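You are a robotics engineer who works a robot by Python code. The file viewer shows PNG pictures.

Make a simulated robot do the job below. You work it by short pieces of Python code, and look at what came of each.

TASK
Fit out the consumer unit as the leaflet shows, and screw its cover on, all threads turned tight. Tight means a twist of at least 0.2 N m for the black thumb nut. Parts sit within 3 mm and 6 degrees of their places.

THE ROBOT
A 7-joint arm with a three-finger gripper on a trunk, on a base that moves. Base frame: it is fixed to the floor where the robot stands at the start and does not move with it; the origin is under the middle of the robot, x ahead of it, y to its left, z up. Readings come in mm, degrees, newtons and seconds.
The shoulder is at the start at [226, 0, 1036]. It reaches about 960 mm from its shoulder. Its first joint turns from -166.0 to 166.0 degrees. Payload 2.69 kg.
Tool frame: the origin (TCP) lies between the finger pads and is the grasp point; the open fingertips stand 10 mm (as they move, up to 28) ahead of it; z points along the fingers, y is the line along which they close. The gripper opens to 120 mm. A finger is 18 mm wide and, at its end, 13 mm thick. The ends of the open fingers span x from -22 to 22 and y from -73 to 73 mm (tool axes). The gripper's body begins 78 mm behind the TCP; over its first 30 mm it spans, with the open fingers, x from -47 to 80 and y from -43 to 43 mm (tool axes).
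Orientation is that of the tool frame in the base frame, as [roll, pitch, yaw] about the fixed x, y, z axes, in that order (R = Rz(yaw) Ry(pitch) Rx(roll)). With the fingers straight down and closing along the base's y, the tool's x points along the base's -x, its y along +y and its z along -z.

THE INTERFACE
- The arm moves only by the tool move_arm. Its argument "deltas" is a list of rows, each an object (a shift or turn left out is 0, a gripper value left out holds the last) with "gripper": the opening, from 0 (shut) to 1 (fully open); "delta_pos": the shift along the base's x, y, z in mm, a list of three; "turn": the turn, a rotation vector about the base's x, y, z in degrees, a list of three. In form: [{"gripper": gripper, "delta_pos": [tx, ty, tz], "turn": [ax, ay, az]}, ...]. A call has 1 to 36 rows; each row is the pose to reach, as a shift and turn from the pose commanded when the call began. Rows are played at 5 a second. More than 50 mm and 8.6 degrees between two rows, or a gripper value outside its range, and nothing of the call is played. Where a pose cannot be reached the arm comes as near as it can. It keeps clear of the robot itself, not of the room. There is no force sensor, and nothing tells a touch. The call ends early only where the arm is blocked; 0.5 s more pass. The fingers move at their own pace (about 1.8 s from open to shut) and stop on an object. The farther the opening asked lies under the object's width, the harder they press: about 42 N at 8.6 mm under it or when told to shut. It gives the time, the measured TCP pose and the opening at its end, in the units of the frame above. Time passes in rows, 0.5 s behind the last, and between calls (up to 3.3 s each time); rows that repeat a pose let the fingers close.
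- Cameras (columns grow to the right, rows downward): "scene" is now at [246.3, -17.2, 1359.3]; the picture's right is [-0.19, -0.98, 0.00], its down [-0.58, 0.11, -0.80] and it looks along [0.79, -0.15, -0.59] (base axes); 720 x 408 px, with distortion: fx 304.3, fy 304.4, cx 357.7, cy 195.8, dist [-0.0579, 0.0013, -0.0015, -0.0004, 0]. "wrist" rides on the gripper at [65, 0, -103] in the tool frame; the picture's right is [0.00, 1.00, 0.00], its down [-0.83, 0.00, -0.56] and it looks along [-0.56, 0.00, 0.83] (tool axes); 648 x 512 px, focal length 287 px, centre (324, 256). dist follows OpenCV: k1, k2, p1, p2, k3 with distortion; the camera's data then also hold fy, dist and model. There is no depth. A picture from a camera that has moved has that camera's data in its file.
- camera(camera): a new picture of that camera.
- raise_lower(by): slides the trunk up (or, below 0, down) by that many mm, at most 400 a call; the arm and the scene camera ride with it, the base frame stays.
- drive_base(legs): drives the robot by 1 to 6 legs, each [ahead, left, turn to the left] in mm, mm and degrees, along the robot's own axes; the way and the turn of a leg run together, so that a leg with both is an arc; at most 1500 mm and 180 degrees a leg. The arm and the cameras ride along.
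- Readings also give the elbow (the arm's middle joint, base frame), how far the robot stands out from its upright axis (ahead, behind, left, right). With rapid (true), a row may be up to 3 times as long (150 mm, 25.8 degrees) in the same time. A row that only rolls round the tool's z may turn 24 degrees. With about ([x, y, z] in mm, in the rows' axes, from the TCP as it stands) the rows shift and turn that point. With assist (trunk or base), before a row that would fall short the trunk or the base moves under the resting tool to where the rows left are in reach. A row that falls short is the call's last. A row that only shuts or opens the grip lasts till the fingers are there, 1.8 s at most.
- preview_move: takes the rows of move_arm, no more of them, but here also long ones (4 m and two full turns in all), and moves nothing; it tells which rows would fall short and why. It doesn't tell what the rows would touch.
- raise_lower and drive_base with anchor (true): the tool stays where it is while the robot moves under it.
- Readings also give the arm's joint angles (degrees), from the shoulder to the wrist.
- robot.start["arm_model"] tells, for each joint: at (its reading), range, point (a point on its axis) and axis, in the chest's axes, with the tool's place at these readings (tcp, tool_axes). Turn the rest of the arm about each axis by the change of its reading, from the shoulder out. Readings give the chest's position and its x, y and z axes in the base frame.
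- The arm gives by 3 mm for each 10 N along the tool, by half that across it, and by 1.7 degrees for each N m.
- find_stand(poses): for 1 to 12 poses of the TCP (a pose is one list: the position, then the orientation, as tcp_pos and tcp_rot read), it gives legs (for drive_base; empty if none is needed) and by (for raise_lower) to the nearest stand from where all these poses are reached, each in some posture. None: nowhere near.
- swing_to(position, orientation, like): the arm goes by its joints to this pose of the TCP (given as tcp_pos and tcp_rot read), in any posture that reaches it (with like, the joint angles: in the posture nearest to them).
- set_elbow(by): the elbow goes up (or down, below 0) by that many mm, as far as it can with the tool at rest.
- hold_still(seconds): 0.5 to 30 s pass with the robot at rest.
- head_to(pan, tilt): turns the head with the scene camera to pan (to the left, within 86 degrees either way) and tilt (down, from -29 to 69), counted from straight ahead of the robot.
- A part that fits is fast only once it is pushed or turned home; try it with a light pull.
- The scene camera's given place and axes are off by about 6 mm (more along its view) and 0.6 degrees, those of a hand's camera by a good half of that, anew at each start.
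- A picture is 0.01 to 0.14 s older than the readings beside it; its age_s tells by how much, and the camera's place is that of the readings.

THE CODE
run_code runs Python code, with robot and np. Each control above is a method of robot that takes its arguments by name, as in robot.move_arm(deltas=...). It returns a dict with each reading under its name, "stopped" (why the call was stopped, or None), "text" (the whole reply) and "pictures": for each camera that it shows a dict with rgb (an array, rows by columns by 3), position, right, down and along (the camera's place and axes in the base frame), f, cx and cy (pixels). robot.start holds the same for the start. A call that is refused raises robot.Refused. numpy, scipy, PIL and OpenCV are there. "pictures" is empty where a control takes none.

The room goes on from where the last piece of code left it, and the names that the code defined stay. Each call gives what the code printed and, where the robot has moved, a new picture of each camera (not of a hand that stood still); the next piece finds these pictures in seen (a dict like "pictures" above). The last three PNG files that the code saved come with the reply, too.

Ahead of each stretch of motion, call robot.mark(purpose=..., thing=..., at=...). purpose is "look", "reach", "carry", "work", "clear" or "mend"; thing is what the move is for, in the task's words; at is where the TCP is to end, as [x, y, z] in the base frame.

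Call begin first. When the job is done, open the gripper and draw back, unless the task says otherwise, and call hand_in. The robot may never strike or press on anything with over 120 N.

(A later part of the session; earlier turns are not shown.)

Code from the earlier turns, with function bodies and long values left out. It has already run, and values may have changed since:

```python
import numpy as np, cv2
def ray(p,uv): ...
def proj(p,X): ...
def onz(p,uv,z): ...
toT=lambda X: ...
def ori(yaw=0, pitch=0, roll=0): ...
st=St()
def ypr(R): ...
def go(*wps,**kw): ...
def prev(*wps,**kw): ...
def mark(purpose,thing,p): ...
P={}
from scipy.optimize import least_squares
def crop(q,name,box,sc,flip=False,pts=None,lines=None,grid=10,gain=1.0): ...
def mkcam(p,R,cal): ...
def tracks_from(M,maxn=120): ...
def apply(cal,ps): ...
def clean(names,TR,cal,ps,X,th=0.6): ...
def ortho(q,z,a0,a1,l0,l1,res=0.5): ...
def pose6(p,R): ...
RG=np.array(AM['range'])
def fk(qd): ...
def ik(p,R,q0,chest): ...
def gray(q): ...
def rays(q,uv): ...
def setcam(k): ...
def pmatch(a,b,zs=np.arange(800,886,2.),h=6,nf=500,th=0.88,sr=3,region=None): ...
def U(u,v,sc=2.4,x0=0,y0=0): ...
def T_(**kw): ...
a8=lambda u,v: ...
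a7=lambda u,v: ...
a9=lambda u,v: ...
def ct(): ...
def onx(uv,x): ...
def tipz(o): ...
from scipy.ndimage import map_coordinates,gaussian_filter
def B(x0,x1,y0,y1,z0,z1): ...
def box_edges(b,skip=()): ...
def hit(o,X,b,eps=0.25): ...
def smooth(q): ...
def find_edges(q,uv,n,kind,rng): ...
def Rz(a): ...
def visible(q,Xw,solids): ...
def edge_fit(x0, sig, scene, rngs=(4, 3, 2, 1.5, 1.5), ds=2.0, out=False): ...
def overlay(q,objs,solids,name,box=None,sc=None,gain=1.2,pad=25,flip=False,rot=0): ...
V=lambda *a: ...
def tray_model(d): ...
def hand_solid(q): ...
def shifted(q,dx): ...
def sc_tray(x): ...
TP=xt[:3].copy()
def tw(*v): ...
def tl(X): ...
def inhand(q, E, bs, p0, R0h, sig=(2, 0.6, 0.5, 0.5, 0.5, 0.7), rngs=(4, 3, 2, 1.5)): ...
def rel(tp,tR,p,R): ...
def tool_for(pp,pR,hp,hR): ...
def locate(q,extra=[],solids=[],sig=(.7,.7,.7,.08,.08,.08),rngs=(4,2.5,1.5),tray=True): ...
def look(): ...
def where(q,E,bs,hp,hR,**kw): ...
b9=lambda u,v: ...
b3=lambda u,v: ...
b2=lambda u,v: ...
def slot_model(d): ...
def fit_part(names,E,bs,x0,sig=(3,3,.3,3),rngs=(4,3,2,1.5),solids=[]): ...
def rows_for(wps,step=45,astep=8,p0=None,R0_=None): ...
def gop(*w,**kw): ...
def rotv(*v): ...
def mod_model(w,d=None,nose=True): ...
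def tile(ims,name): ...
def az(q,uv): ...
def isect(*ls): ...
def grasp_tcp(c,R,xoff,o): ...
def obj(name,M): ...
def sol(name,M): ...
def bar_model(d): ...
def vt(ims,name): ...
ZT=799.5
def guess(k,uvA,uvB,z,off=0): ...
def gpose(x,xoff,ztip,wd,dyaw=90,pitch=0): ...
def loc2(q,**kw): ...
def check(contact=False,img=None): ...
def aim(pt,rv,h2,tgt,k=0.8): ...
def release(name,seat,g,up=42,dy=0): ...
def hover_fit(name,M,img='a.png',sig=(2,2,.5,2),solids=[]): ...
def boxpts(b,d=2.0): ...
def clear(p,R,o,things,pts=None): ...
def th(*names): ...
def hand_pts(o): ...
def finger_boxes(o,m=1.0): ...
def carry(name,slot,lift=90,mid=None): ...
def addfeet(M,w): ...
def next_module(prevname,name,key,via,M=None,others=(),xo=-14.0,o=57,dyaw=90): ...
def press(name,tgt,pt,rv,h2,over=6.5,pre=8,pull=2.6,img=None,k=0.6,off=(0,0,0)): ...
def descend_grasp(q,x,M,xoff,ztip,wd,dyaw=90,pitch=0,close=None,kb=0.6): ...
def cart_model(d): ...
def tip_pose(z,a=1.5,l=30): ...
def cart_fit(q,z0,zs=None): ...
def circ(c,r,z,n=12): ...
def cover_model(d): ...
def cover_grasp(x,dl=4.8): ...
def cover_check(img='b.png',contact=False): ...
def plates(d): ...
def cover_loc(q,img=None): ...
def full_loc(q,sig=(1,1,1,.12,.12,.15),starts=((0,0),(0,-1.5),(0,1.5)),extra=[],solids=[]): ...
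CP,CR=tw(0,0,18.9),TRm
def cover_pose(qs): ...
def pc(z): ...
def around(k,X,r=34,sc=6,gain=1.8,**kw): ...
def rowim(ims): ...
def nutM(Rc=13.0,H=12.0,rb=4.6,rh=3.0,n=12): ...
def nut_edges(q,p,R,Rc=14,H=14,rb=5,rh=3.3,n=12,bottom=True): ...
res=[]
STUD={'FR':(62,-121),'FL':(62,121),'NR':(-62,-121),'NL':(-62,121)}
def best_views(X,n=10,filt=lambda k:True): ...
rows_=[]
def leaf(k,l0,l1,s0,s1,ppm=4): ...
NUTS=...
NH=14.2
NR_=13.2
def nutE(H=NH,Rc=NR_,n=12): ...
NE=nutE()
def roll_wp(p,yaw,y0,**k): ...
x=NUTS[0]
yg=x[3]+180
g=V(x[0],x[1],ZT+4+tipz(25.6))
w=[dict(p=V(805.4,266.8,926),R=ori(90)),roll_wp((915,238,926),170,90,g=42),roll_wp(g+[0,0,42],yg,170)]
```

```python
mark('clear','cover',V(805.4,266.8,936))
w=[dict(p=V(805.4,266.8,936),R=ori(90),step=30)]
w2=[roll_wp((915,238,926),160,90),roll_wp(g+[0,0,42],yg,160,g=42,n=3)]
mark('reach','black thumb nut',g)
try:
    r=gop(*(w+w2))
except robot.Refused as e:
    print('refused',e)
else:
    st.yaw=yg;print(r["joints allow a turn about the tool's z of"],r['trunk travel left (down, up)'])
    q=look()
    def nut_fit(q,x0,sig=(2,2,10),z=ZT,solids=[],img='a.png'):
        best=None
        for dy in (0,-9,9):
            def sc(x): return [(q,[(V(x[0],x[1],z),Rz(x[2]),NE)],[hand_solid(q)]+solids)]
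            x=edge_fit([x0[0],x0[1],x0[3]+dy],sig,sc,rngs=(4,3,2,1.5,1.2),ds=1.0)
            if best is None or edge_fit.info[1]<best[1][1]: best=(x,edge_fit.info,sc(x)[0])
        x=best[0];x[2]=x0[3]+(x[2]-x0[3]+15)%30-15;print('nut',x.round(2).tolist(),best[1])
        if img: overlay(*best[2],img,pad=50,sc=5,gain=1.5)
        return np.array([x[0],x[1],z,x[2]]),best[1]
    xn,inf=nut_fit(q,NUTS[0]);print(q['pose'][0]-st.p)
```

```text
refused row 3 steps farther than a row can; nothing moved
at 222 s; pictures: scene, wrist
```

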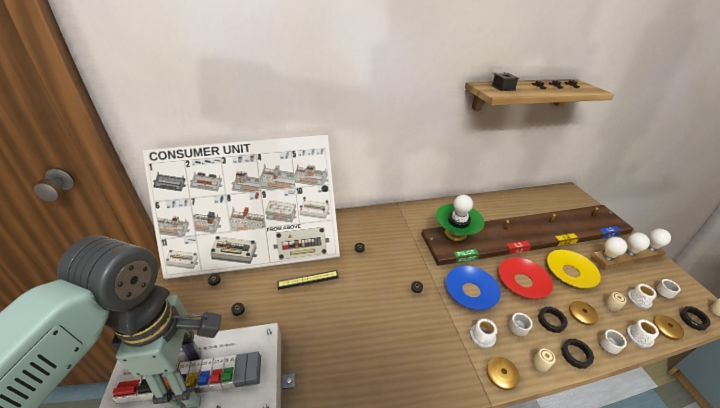

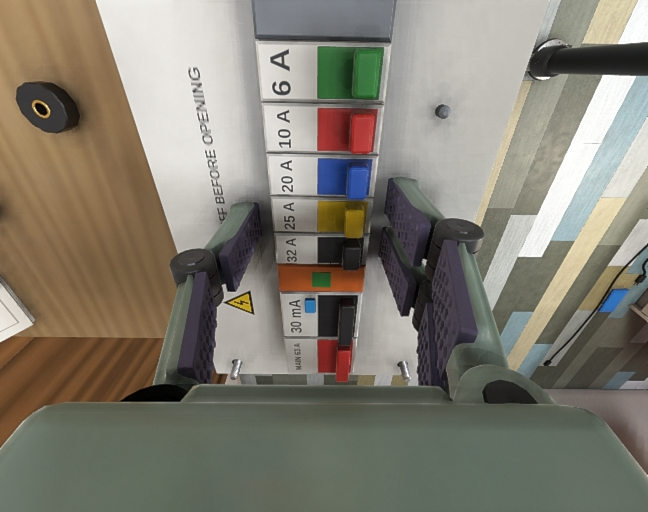

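```python
def mv(p,yaw,y0,**k): return dict(p=np.array(p,float),R=ori(yaw),via=[0,0,yaw-y0],astep=8.4,**k)
def nut_fit(q,x0,sig=(2,2,10),z=ZT,solids=[],img='a.png'):
    best=None
    for dy in (0,-9,9):
        def sc(x): return [(q,[(V(x[0],x[1],z),Rz(x[2]),NE)],[hand_solid(q)]+solids)]
        x=edge_fit([x0[0],x0[1],x0[3]+dy],sig,sc,rngs=(4,3,2,1.5,1.2),ds=1.0)
        if best is None or edge_fit.info[1]<best[1][1]: best=(x,edge_fit.info,sc(x)[0])
    x=best[0];x[2]=x0[3]+(x[2]-x0[3]+15)%30-15;print('nut',x.round(2).tolist(),best[1])
    if img: overlay(*best[2],img,pad=50,sc=5,gain=1.5)
    return np.array([x[0],x[1],z,x[2]]),best[1]
w2=[mv((915,238,926),165,90),mv(g+[0,0,42],yg,165,g=42)]
mark('reach','black thumb nut',g)
r=gop(*(w+w2))
st.yaw=yg;print(r["joints allow a turn about the tool's z of"],r['trunk travel left (down, up)'])
q=look();xn,inf=nut_fit(q,NUTS[0]);print(q['pose'][0]-st.p)
```

```text
t 225.7 T [964.9 223.7 872.1] ypr [-154.9    0.1    0.2] err [-0.4 -0.9 -0.7] open 42.0 J [-79.3, 107.9, 91.6, 111.8, 73.6, 82.0, -56.1] elb [ 642.   381.6 1150.2] stop None
[230.0, -70.0] [-615.0, -2.0]
W101 nut [965.87, 225.43, 20.64] (78, 0.22)
[-0.3  0.6 -0.5]
at 226 s; pictures: scene, wrist, a.png
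```

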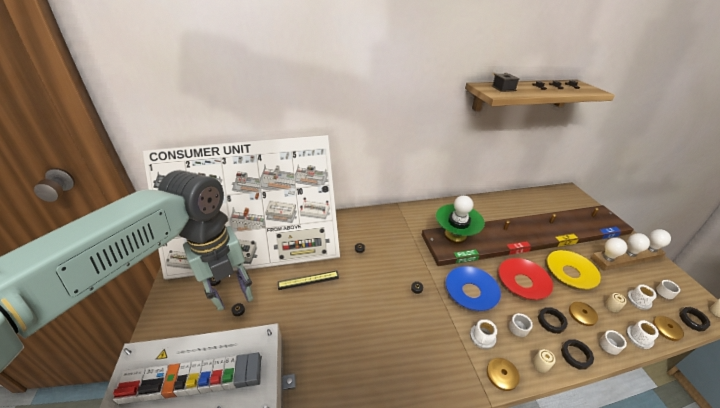

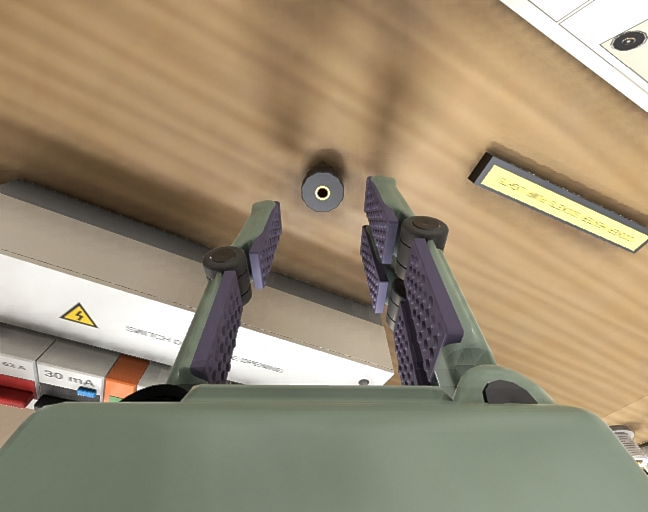

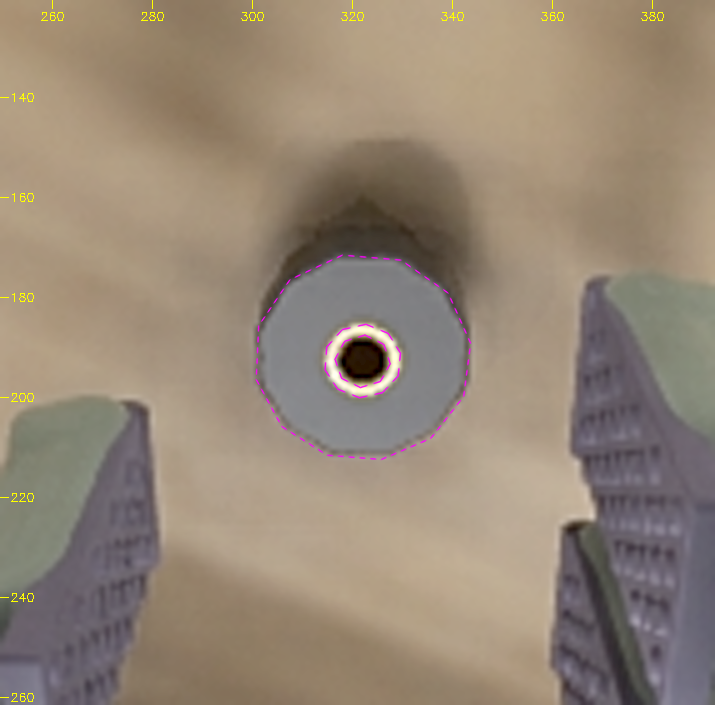

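```python
print(st.r['text']);print(RG.tolist())
def nut_yaw(q,p,R,H=NH,rng=1.6):
    # radial edge of the top face -> centre, radius, phase of the 12 flats (in frame R)
    S=smooth(q);th=np.radians(np.arange(0,360,2.5));rs=np.arange(NR_-0.2-rng,NR_-0.2+rng,0.05)
    X=p+(np.stack([np.cos(th)[:,None]*rs,np.sin(th)[:,None]*rs,np.full((len(th),len(rs)),H)],-1))@R.T
    uv=proj(q,X.reshape(-1,3));I=np.stack([map_coordinates(S[c],[uv[:,1],uv[:,0]],order=3,mode='nearest') for c in range(3)],-1).reshape(len(th),len(rs),3)
    G=np.linalg.norm(I[:,8:]-I[:,:-8],axis=-1);r0=rs[4:-4];j=G.argmax(1)
    Wt=np.maximum(G-0.7*G.max(1,keepdims=True),0)*(np.abs(r0[None]-r0[j][:,None])<0.6);rr=(Wt*r0).sum(1)/Wt.sum(1)
    ok=visible(q,X[:,len(rs)//2],[hand_solid(q)])&(G.max(1)>5)&(j>1)&(j<len(r0)-2)
    A=np.c_[np.ones_like(th),np.cos(th),np.sin(th),np.cos(2*th),np.sin(2*th),np.cos(3*th),np.sin(3*th),np.cos(12*th),np.sin(12*th)]
    so=least_squares(lambda z:np.r_[(A@z-rr)[ok],z[3:7]*1.0],np.r_[13,np.zeros(8)],loss='cauchy',f_scale=0.08);z=so.x
    ph=(np.degrees(np.arctan2(-z[8],-z[7]))/12)%30
    return ph,np.hypot(z[7],z[8]),z[:3],ok.sum()
print(nut_yaw(q,xn[:3],np.eye(3)))
for i,k,x in res:
    if k in('W12','W94','W72','W44','W34','W29','W61','W28'):
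        o=nut_yaw(P[k],V(x[0],x[1],ZT),np.eye(3));print(i,k,round(o[0],1),round(o[1],2),o[2].round(2),o[3])
```

```text
time: 225.7
tcp_pos: [989.9, -33.7, 872.1]
tcp_rot: [179.8, 0.1, 10.1]
opening: 42.0
joint angles: [-79.3, 107.9, 91.6, 111.8, 73.6, 82.0, -56.1]
elbow: [718.9, 202.4, 1150.2]
joints allow a turn about the tool's z of: [230.0, -70.0]
trunk travel left (down, up): [-615.0, -2.0]
robot x, y, heading: [319.7, -34.0, -14.9]
stands out: [732.0, 306.0, 406.0, 306.0]
chest position: [440.2, -66.6, 1038.3]
chest axes: [[0.9667, -0.2561, 0.0002], [0.2561, 0.9667, 0.0], [-0.0002, 0.0001, 1.0]]
head pan, tilt: [-10.7, 36.5]
[[-164.0, 164.0], [-66.0, 124.0], [-147.0, 147.0], [2.0, 147.0], [-164.0, 164.0], [-115.0, 115.0], [-172.0, 172.0]]
(np.float64(24.277840895326626), np.float64(0.200811161922125), array([12.9,  0.1,  0. ]), np.int64(144))
0 W72 24.9 0.2 [12.8 -0.3  0.1] 140
0 W12 25.2 0.18 [12.9 -0.  -0. ] 141
0 W94 24.5 0.2 [12.9 -0.1 -0. ] 138
1 W44 15.2 0.19 [12.9 -0.1 -0. ] 141
1 W72 14.8 0.2 [12.7 -0.3  0.3] 88
2 W34 5.1 0.21 [12.6  0.   0.1] 144
2 W29 5.8 0.18 [13.  -0.1 -0. ] 138
3 W61 15.1 0.19 [12.9  0.  -0.1] 141
3 W28 14.7 0.17 [12.7 -0.4 -0.8] 136
3 W29 16.0 0.2 [12.8 -0.3 -0.6] 143
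at 226 s; pictures: none, as the robot has not moved
```

```python
for d in (70,90,110,130):
    rows,_=rows_for([dict(R=ori(yg+d),via=[0,0,d],astep=10)]);print(d,robot.preview_move(deltas=rows)['text'])
for nm in ('FL','NL','FR'):
  pS=tw(*STUD[nm],74+27+35)
  for yy in (300,320,340):
    rows,_=rows_for([dict(p=st.p+[0,0,70]),dict(p=pS,R=ori(yy),via=[0,0,yy-yg],astep=8.4)]);print(nm,yy,robot.preview_move(deltas=rows)['text'][:300])
```

```text
70 every row is in reach
90 every row is in reach
110 every row is in reach
130 would fall short: row 13 (row 13: the arm would meet the robot's body; short by 0.0 mm and 11.0 degrees; another posture of the arm reaches the last pose; with assist the robot looks for a place from which the rows are in reach)
FL 300 every row is in reach
FL 320 every row is in reach
FL 340 every row is in reach
NL 300 every row is in reach
NL 320 would fall short: row 16 (row 16: the arm would meet the robot's body; short by 5.0 mm and 2.0 degrees; another posture of the arm reaches the last pose; with assist the robot looks for a place from which the rows are in reach)
NL 340 would fall short: row 19 (row 19: the arm would meet the robot's body; short by 6.0 mm and 3.0 degrees; another posture of the arm reaches the last pose; with assist the robot looks for a place from which the rows are in reach)
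FR 300 every row is in reach
FR 320 would fall short: row 16 (row 16: the arm would meet the robot's body; short by 12.0 mm and 11.0 degrees; another posture of the arm reaches the last pose; with assist the robot looks for a place from which the rows are in reach)
FR 340 would fall short: row 16, 17, 18, 19 (row 16: the arm would meet the robot's body; short by 5.0 mm and 5.0 degrees; another posture of the arm reaches the last pose; with assist the robot looks for a place from which the rows are in reach)
at 226 s; pictures: scene, wrist
```

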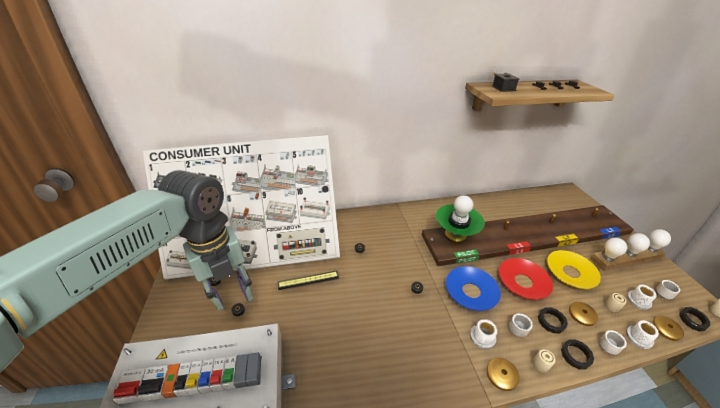

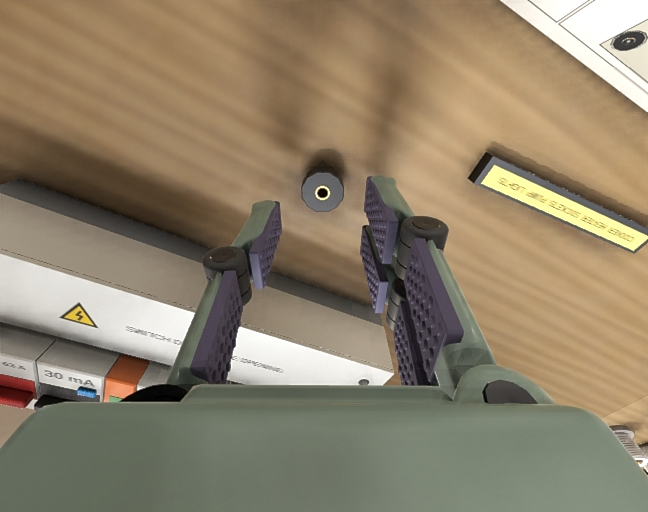

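```python
NG=20.0
def nut_grasp(q,xn,yg,zt=4.3):
    b=q['pose'][0]-st.p
    g=V(xn[0],xn[1],ZT+zt+tipz(25.6))-V(0.7*b[0],0.7*b[1],0.5*b[2])
    mark('reach','black thumb nut',g)
    go(dict(p=g+[0,0,20],R=ori(yg)),dict(p=g,step=10),dict(g=NG));st.yaw=yg
    return look()
def nut_inhand(q,z0,yaw0=0,sig=(1.5,1,.3),img=None):
    # nut (top face) in the tool frame; z0: tool z of the nut's underside
    c=dict(q);c.update(ct());c['pose']=(np.zeros(3),np.eye(3));Rf=np.diag([-1.,1,-1])
    def sc(x): return [(c,[(V(x[0],x[1],x[2]),Rf@Rz(x[3]),NE)],[hand_solid(c)])]
    ph=nut_yaw(c,V(0,0,z0),Rf)[0];ph=(ph+15)%30-15
    x=edge_fit([0,0,z0,ph],list(sig)+[2],sc,rngs=(4,3,2,1.5,1.2),ds=1.0)
    o=nut_yaw(c,x[:3],Rf);ph=(o[0]+15)%30-15
    print('in hand',x[:3].round(2).tolist(),'yaw',round(ph,1),'amp',round(o[1],2),'r',o[2].round(2).tolist(),edge_fit.info)
    if img: overlay(*sc(x)[0],img,pad=50,sc=5,gain=1.5)
    return x[:3],ph
q=nut_grasp(q,xn,yg)
hp,ph=nut_inhand(q,q['pose'][0][2]-ZT,img='a.png');print(q['pose'][0]-st.p)
```

```text
t 227.8 T [966.3 225.6 831.5] ypr [-155.1    0.2    0.2] err [0.3 0.6 0.2] open 24.6 J [-78.3, 105.0, 96.1, 112.3, 77.9, 78.7, -56.8] elb [ 643.2  385.9 1126.4] stop None
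W102 in hand [-1.51, 0.1, 31.31] yaw -0.8 amp 0.19 r [12.46, -0.44, 0.13] (68, 0.2)
[ 0.3  1.4 -0.7]
at 228 s; pictures: scene, wrist, a.png
```

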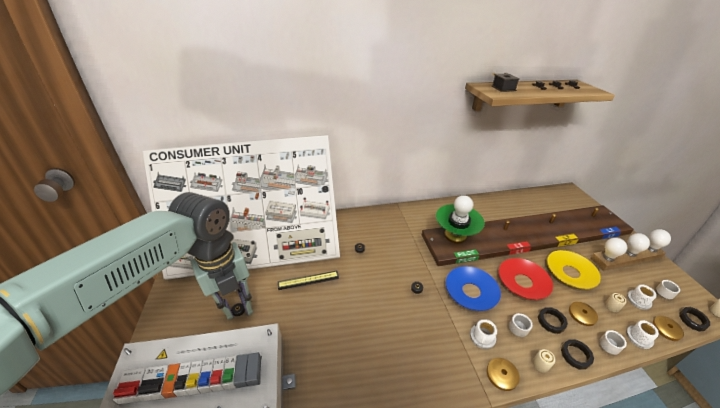

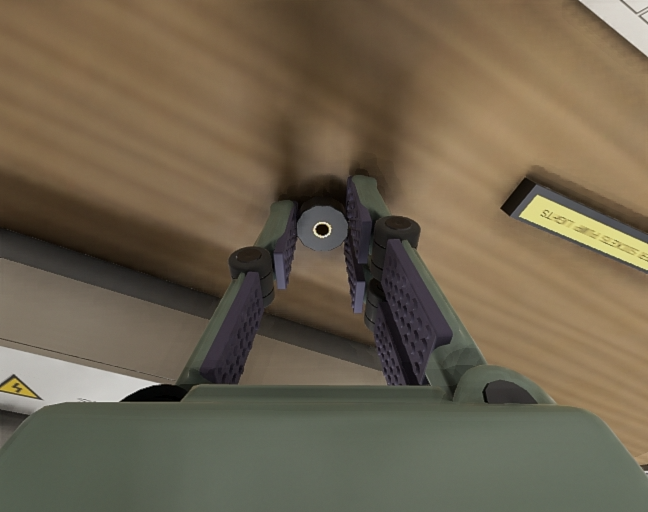

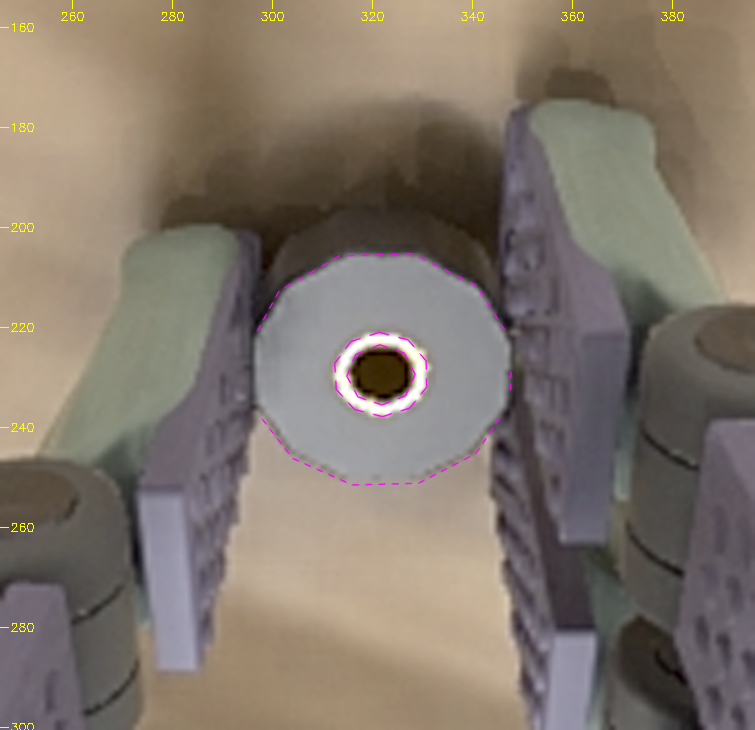

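```python
def over(S,hp,yaw,zn):   # TCP that puts the nut's underside centre at stud xy, tray height zn
    return V(S[0],S[1],TP[2]+zn)-ori(yaw)@hp
S=tw(*STUD['FL'],0);y1=286
ph_=over(S,hp,y1,74.2+40)
mark('carry','black thumb nut',over(S,hp,y1,70))
r=gop(dict(p=st.p+[0,0,35],step=18),mv((930,285,940),yg+42,yg),mv(ph_,y1,yg+42));st.yaw=y1
print(r["joints allow a turn about the tool's z of"])
q=look();hp2,ph=nut_inhand(q,hp[2]);print(q['pose'][0]-st.p)
st.held=(hp2,np.diag([-1.,1,-1]),[B(-13,13,-13,13,0,14)])
crop(q,'a.png',(220,90,430,290),5,gain=1.0,pts=list(proj(q,[tw(*STUD['FL'],74.2),tw(*STUD['FL'],61)])));
```

```text
t 230.7 T [867.1 388.7 945.4] ypr [-73.9  -0.    0.3] err [ 0.4 -0.7 -0.3] open 24.6 J [-102.0, 107.9, 82.0, 106.0, 70.5, 92.2, -111.5] elb [ 501.4  392.5 1154.5] stop None
[280.0, -40.0]
W103 in hand [-0.95, 0.23, 31.24] yaw 0.1 amp 0.21 r [12.94, -0.08, 0.06] (57, 0.19)
[ 0.2 -0.7 -0.3]
at 231 s; pictures: scene, wrist, a.png
```

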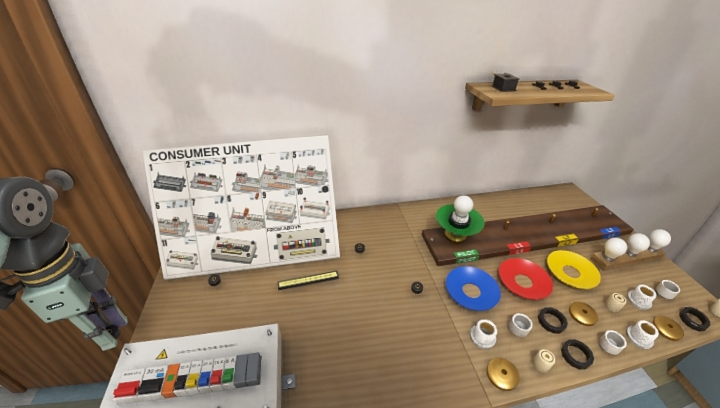

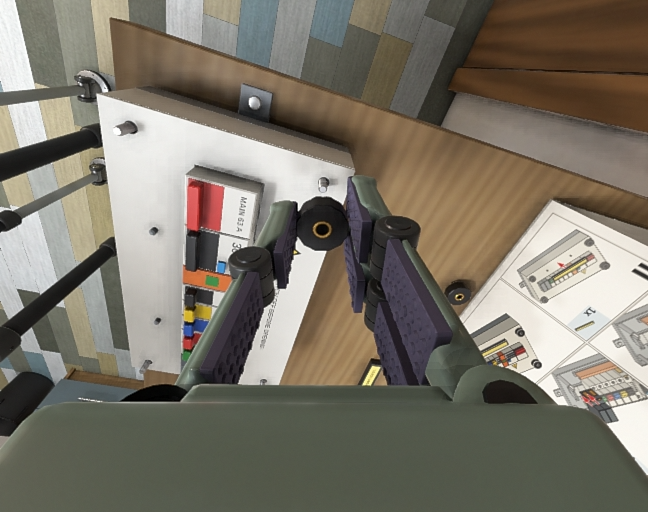

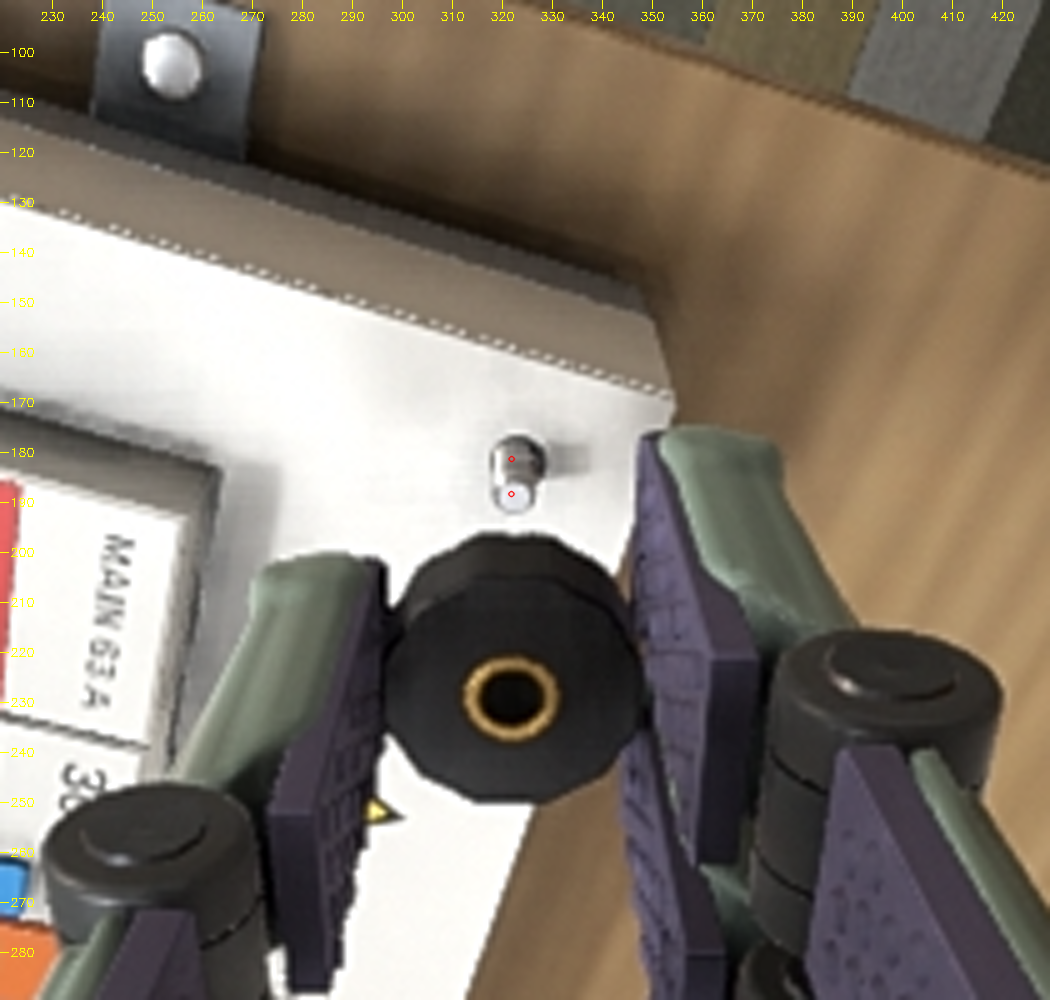

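```python
def cov_edges():
    return [(V(-80,-135,42),V(-80,135,42),'s'),(V(80,-135,42),V(80,135,42),'s'),(V(-80,-135,42),V(80,-135,42),'s'),(V(-80,135,42),V(80,135,42),'s')]
CE=cov_edges()
def ring_c(c,p,R,rb=4.58,rh=3.22,H=NH):
    # best-matching centre of the brass ring on plane z=H of frame (p,R)
    S=smooth(c);Y=(S[0]+S[1])/2 if 0 else S[0]
    th=np.radians(np.arange(0,360,10));u=np.c_[np.cos(th),np.sin(th),0*th]
    def val(d,r):
        uv=proj(c,p+(u*r+[d[0],d[1],H])@R.T);return map_coordinates(Y,[uv[:,1],uv[:,0]],order=3,mode='nearest').mean()
    f=lambda d:-(val(d,3.9)-0.5*val(d,2.6)-0.5*val(d,5.3))
    d0=min([(a,b) for a in np.arange(-3,3.1,.75) for b in np.arange(-3,3.1,.75)],key=f)
    from scipy.optimize import minimize
    d=minimize(f,d0,method='Nelder-Mead',options=dict(xatol=.01,fatol=.01,initial_simplex=np.array(d0)+np.array([[0,0],[.4,0],[0,.4]]))).x
    return p+R@V(d[0],d[1],0),-f(d)
RF=np.diag([-1.,1,-1])
def toolcam(q):
    c=dict(q);c.update(ct());c['pose']=(np.zeros(3),np.eye(3));return c
for k in ('W102','W103'): print(ring_c(toolcam(P[k]),V(0,0,31.3),RF))
print(np.round(proj(toolcam(q),V(-1.2,0.15,17.1)),2))
s_=full_loc(q,extra=[(CP,CR,CE)],starts=((0,0),))
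overlay(*s_,'a.png',box=(80,60,420,390),sc=3.4)
p,R=q['pose'];X=onz(q,(322.6,188.7),TP[2]+74.2);print('stud',tl(X),'in tool',R.T@(X-p))
X=onz(q,(118.2,131.3),TP[2]+74.2);print('NL',tl(X))
```

```text
(array([-1.4,  0.2, 31.3]), np.float32(175.79301))
(array([-1.3,  0.1, 31.3]), np.float32(123.04503))
[[321.8 229. ]]
loc-cmd [0.04, -0.16, 0.23] rot [0.01, -0.02, -0.01] (180, 0.2) [0.15, 0.14, 0.29]
stud [ 62.2 121.2  74.2] in tool [-1.2  0.3 71.5]
NL [-61.5 121.2  74.2]
at 231 s; pictures: a.png
```

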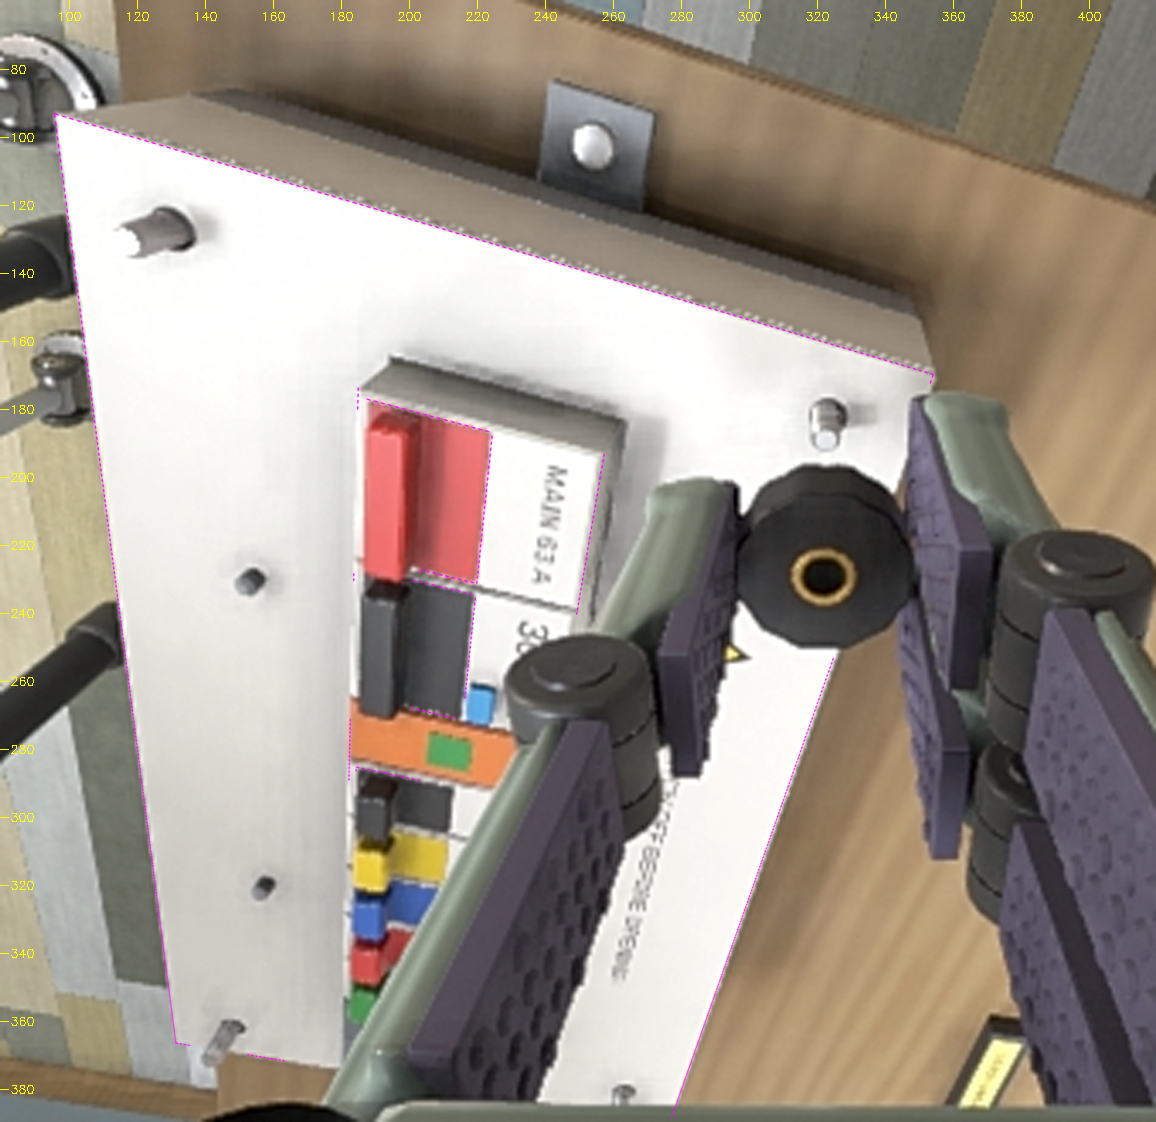

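```python
hp=V(-1.35,0.15,31.3)
d=st.R@V(0.15,0.15,0)
go(dict(p=st.p+d+[0,0,-30],step=15),dict(p=st.p+d+[0,0,-44],step=5))
def nut_state(q,nm,hp,img='a.png',starts=((0,0),)):
    s_=full_loc(q,extra=[(CP,CR,CE)],starts=starts);p,R=q['pose'];c=toolcam(q)
    h,v=ring_c(c,V(*hp),RF);o=nut_yaw(c,h,RF);ph=(o[0]+15)%30-15
    # ring centre on the stud's axis -> height
    S=tw(STUD[nm][0]+.2,STUD[nm][1]+.1,0);o_,d_=ray(q,proj(c,h+RF@V(0,0,NH))[0]);t=((S-o_)[:2]@d_[:2])/(d_[:2]@d_[:2]);X=o_+t*d_
    yaw=ypr(R)[0]
    print('\n ring in tool',h.round(2).tolist(),'nut phase in hand',round(ph,1),'amp',round(o[1],2),'r',round(o[2][0],2),'| nut(tray)',tl(p+R@h).round(2).tolist(),'| z by axis',round(tl(X)[2]-NH,2),'side',round(np.linalg.norm((X-S)[:2]),2),'| tool yaw lag',round((yaw-ypr(st.R)[0]+180)%360-180,2),'nut world phase',round((yaw+ph)%30,1))
    if img: crop(q,img,(250,160,400,290),6,gain=1.5)
    return h,ph
q=look();h,ph=nut_state(q,'FL',hp)
```

```text
t 232.3 T [866.6 389.9 900.5] ypr [-74.1   0.2   0.2] err [-0.1  0.3 -1.2] open 24.6 J [-102.0, 105.1, 86.3, 108.2, 74.3, 88.6, -112.3] elb [ 504.4  396.  1134.6] stop None
W104 loc-cmd [0.15, -0.11, -1.05] rot [-0.15, 0.02, -0.16] (159, 0.15) [0.1, 0.12, 0.22]

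 ring in tool [-1.33, 0.11, 31.3] nut phase in hand -0.8 amp 0.19 r 12.57 | nut(tray) [62.2, 121.17, 69.16] | z by axis 68.98 side 0.04 | tool yaw lag -0.16 nut world phase 15.0
at 232 s; pictures: scene, wrist, a.png
```

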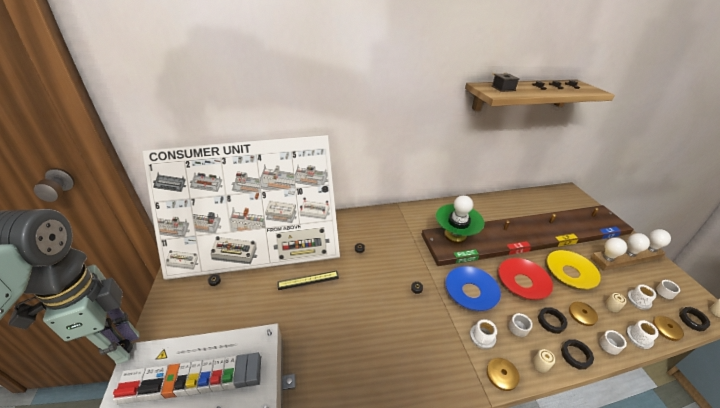

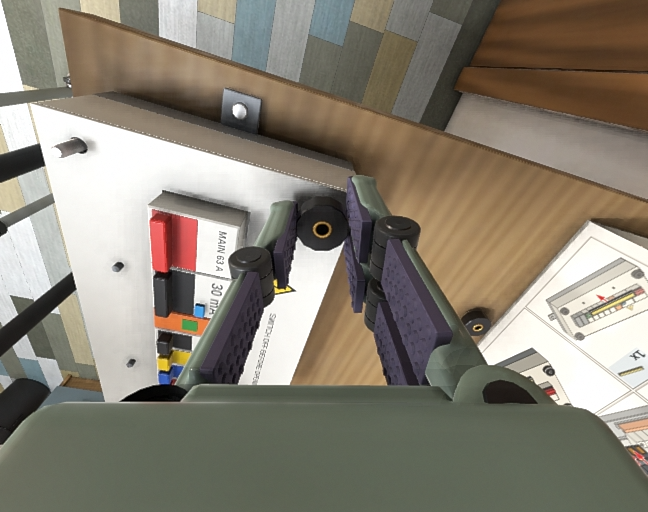

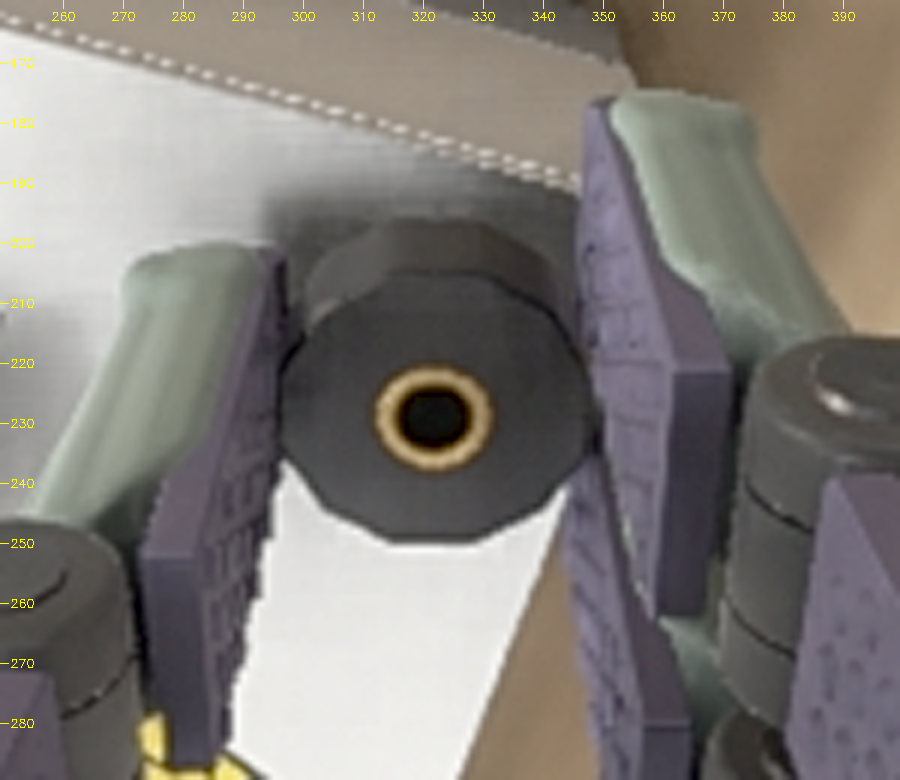

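```python
go(dict(p=st.p+[0,0,-7],step=3.5))
q=look();h,ph=nut_state(q,'FL',hp)
```

```text
t 232.9 T [866.9 389.6 896.6] ypr [-74.1   0.3   0.3] err [0.1 0.1 1.9] open 24.6 J [-101.9, 104.8, 86.7, 108.4, 74.7, 88.1, -112.4] elb [ 501.   398.1 1132.4] stop None
W105 loc-cmd [0.1, -0.83, 1.52] rot [-0.21, -0.04, -0.18] (157, 0.17) [0.1, 0.12, 0.22]

 ring in tool [-1.31, 0.06, 31.3] nut phase in hand -0.7 amp 0.18 r 12.57 | nut(tray) [62.13, 120.43, 64.73] | z by axis 65.79 side 0.24 | tool yaw lag -0.18 nut world phase 15.1
at 233 s; pictures: scene, wrist, a.png
```

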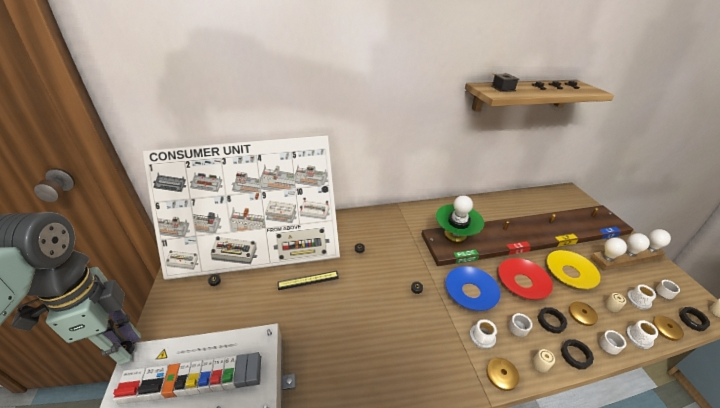

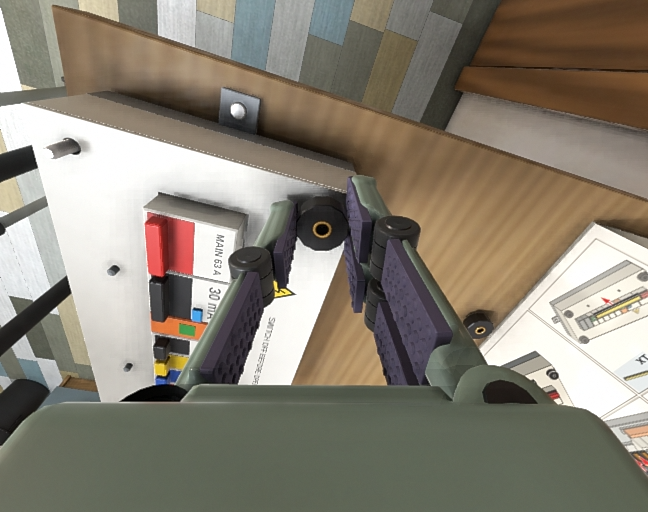

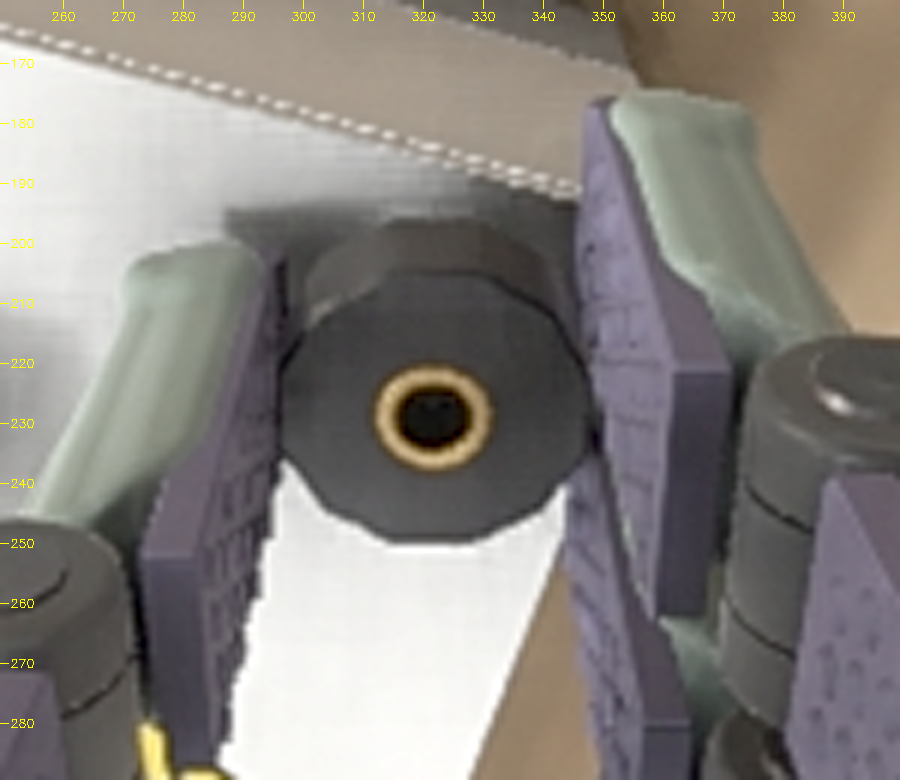

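```python
def turn_nut(dyaw,dz,hp,step=23,g=None,cen=None):
    c0=st.p+st.R@V(hp[0],hp[1],0) if cen is None else V(cen[0],cen[1],st.p[2])
    for stp in (step,8.4):
        n=int(np.ceil(abs(dyaw)/stp));w=[]
        for i in range(1,n+1):
            R=ori(st.yaw+dyaw*i/n);w.append(dict(p=c0-R@V(hp[0],hp[1],0)+[0,0,dz*i/n],R=R,via=[0,0,dyaw/n],astep=24))
        try:
            r=gop(*w);st.yaw+=dyaw;print('rows',n,r["joints allow a turn about the tool's z of"]);return r
        except robot.Refused as e: print('refused',e)
mark('work','black thumb nut',st.p+[0,0,-1.5])
r=turn_nut(-272,-1.5,hp)
q=look();h,ph=nut_state(q,'FL',hp)
```

```text
t 235.7 T [866.8 388.  895.4] ypr [14.2  0.3 -0. ] err [0.8 0.2 2.2] open 24.6 J [-100.4, 92.9, 78.3, 108.8, 83.5, 99.8, 156.7] elb [ 508.5  409.4 1065. ] stop None
rows 12 [10.0, -290.0]
W106 loc-cmd [0.72, -0.11, 1.5] rot [0.18, -0.12, 0.31] (115, 0.24) [0.06, 0.08, 0.19]

 ring in tool [-1.08, 0.12, 31.3] nut phase in hand 0.1 amp 0.19 r 12.81 | nut(tray) [62.64, 121.25, 63.21] | z by axis 63.98 side 0.01 | tool yaw lag 0.31 nut world phase 14.4
at 236 s; pictures: scene, wrist, a.png
```

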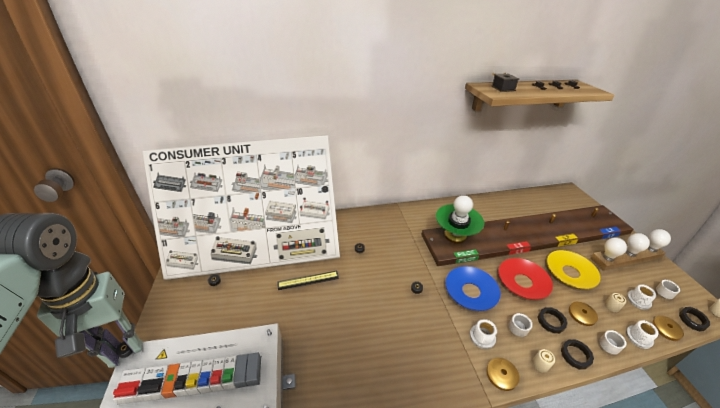

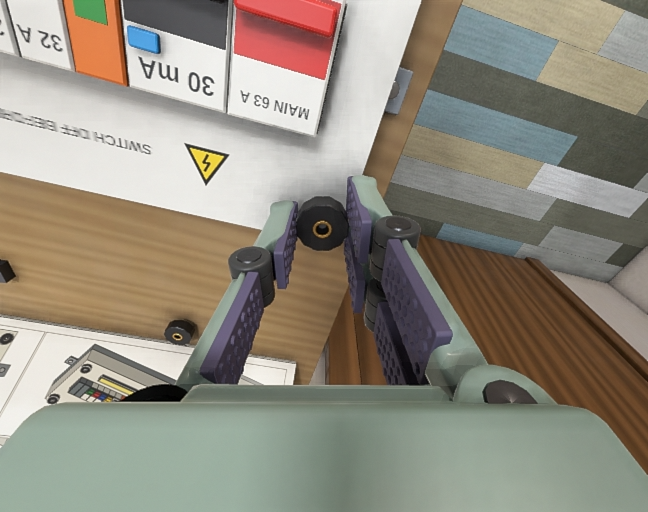

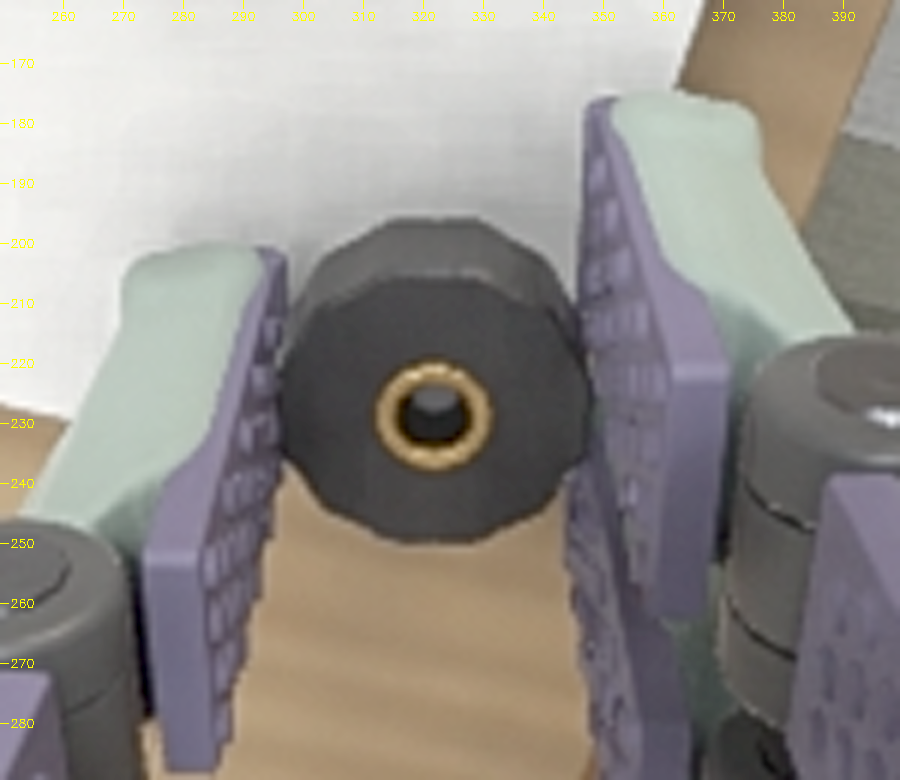

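```python
PITCH=2.0
def stroke(cen,zc,back,fwd,g=NG,op=34,dz=None,step=23.5):
    # let go, wind back, grip again, turn clockwise
    p=V(cen[0],cen[1],zc);y0=st.yaw;dz=-PITCH*fwd/360 if dz is None else dz
    w=[dict(p=V(st.p[0],st.p[1],zc)),dict(g=op),dict(p=p,R=ori(y0+back),via=[0,0,back],astep=step),dict(g=g),dict(p=p+[0,0,dz],R=ori(y0+back-fwd),via=[0,0,-fwd],astep=step)]
    r=gop(*w);st.yaw=y0+back-fwd;print(r["joints allow a turn about the tool's z of"]);return r
S=tw(62.2,121.1,0);cen=S[:2]-[0.4,-0.3]
mark('work','black thumb nut',V(*cen,893.9))
r=stroke(cen,895.4,270.3,272)
q=look();h,ph=nut_state(q,'FL',V(0,0,31.3))
```

```text
t 242.7 T [866.7 388.1 895.5] ypr [12.3 -0.2  0. ] err [-0.3 -0.2  1.6] open 25.3 J [-100.3, 93.8, 79.2, 108.5, 82.7, 99.2, 158.8] elb [ 514.5  406.7 1069.1] stop None
[10.0, -260.0]
W107 loc-cmd [-0.56, -0.5, 0.17] rot [-0.07, 0.34, 0.07] (123, 0.19) [0.06, 0.08, 0.19]

 ring in tool [-1.72, -0.05, 31.3] nut phase in hand -0.4 amp 0.2 r 12.89 | nut(tray) [62.75, 121.18, 62.55] | z by axis 63.73 side 0.03 | tool yaw lag 0.07 nut world phase 12.0
at 243 s; pictures: scene, wrist, a.png
```

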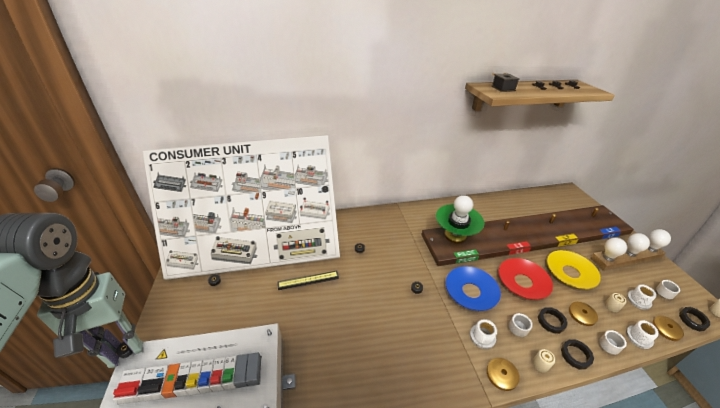

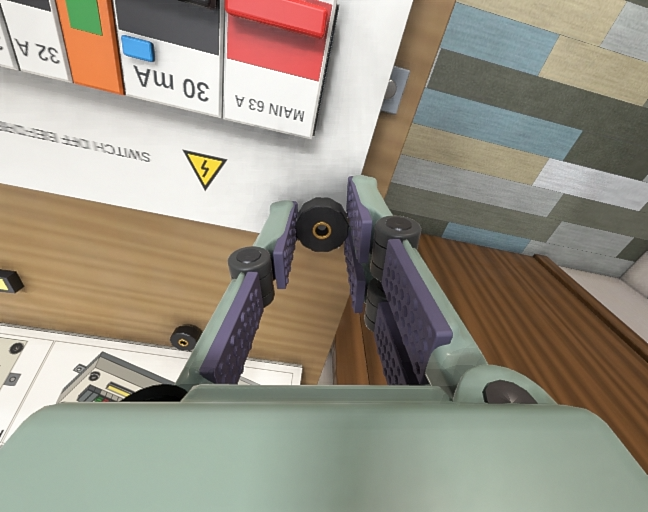

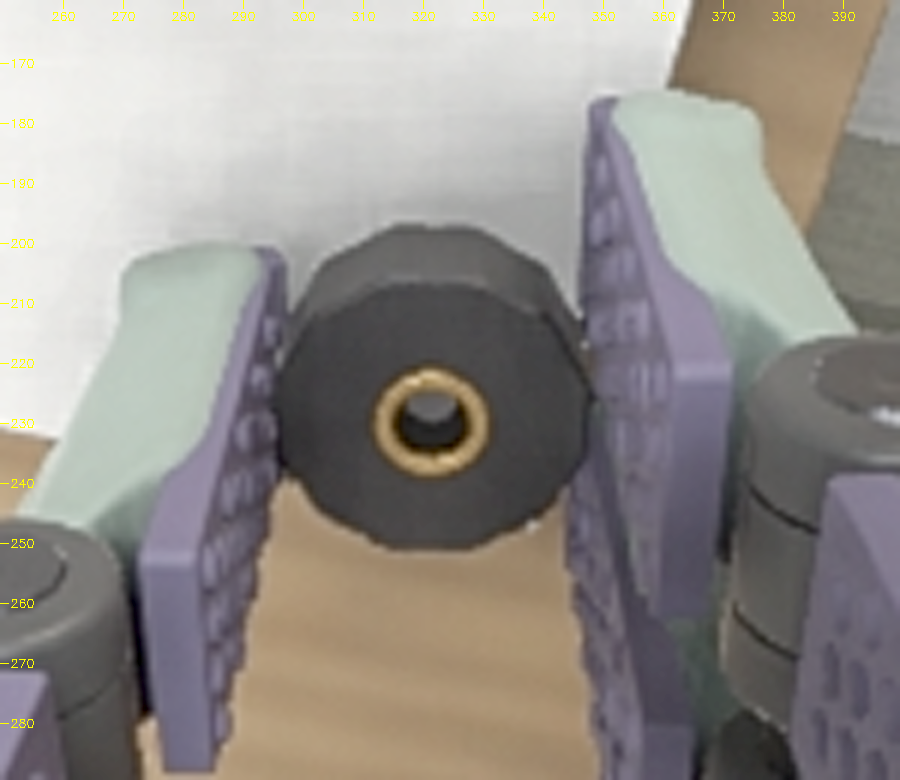

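```python
def bore(q,h=None,ppm=40,r=6,gain=1.6):
    c=toolcam(q);h,_=ring_c(c,V(-1,0,31.3),RF);g_=np.arange(-r,r,1/ppm)
    X=h+V(0,0,-NH)+g_[None,:,None]*V(0,1,0)-g_[:,None,None]*V(1,0,0)
    uv=proj(c,X.reshape(-1,3)).reshape(len(g_),len(g_),2).astype(np.float32)
    im=cv2.remap(np.ascontiguousarray(q['rgb']),uv[...,0],uv[...,1],cv2.INTER_CUBIC)
    pr=im[:,int((r-.6)*ppm):int((r+.6)*ppm)].astype(float).mean(1)[:,2]
    im=(255*(im/255.)**(1/gain)).astype(np.uint8)
    for m in range(-r+1,r): cv2.line(im,(0,int((r+m)*ppm)),(14,int((r+m)*ppm)),(255,255,0),1);cv2.putText(im,str(-m),(16,int((r+m)*ppm)+4),0,0.45,(255,255,0),1)
    return im,-g_,pr
ims=[]
for k in ('W104','W105','W106','W107'):
    im,xs,pr=bore(P[k]);ims.append(im);print(k,[(round(float(a),2),int(b)) for a,b in zip(xs[110:370:10],pr[110:370:10])])
tile(ims,'a.png')
```

```text
W104 [(3.25, 36), (3.0, 11), (2.75, 0), (2.5, 0), (2.25, 0), (2.0, 0), (1.75, 1), (1.5, 3), (1.25, 3), (1.0, 4), (0.75, 3), (0.5, 3), (0.25, 3), (-0.0, 3), (-0.25, 3), (-0.5, 3), (-0.75, 3), (-1.0, 3), (-1.25, 3), (-1.5, 2), (-1.75, 1), (-2.0, 0), (-2.25, 0), (-2.5, 0), (-2.75, 2), (-3.0, 7)]
W105 [(3.25, 43), (3.0, 17), (2.75, 0), (2.5, 0), (2.25, 0), (2.0, 4), (1.75, 7), (1.5, 9), (1.25, 8), (1.0, 7), (0.75, 5), (0.5, 4), (0.25, 5), (-0.0, 5), (-0.25, 4), (-0.5, 4), (-0.75, 4), (-1.0, 4), (-1.25, 4), (-1.5, 3), (-1.75, 2), (-2.0, 1), (-2.25, 0), (-2.5, 0), (-2.75, 1), (-3.0, 9)]
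W106 [(3.25, 48), (3.0, 44), (2.75, 42), (2.5, 45), (2.25, 52), (2.0, 58), (1.75, 61), (1.5, 62), (1.25, 65), (1.0, 63), (0.75, 54), (0.5, 41), (0.25, 27), (-0.0, 18), (-0.25, 11), (-0.5, 11), (-0.75, 12), (-1.0, 13), (-1.25, 14), (-1.5, 14), (-1.75, 13), (-2.0, 8), (-2.25, 2), (-2.5, 0), (-2.75, 0), (-3.0, 13)]
W107 [(3.25, 52), (3.0, 44), (2.75, 41), (2.5, 44), (2.25, 52), (2.0, 57), (1.75, 60), (1.5, 62), (1.25, 62), (1.0, 63), (0.75, 68), (0.5, 63), (0.25, 48), (-0.0, 30), (-0.25, 17), (-0.5, 13), (-0.75, 11), (-1.0, 13), (-1.25, 15), (-1.5, 16), (-1.75, 14), (-2.0, 8), (-2.25, 4), (-2.5, 1), (-2.75, 3), (-3.0, 18)]
at 243 s; pictures: a.png
```

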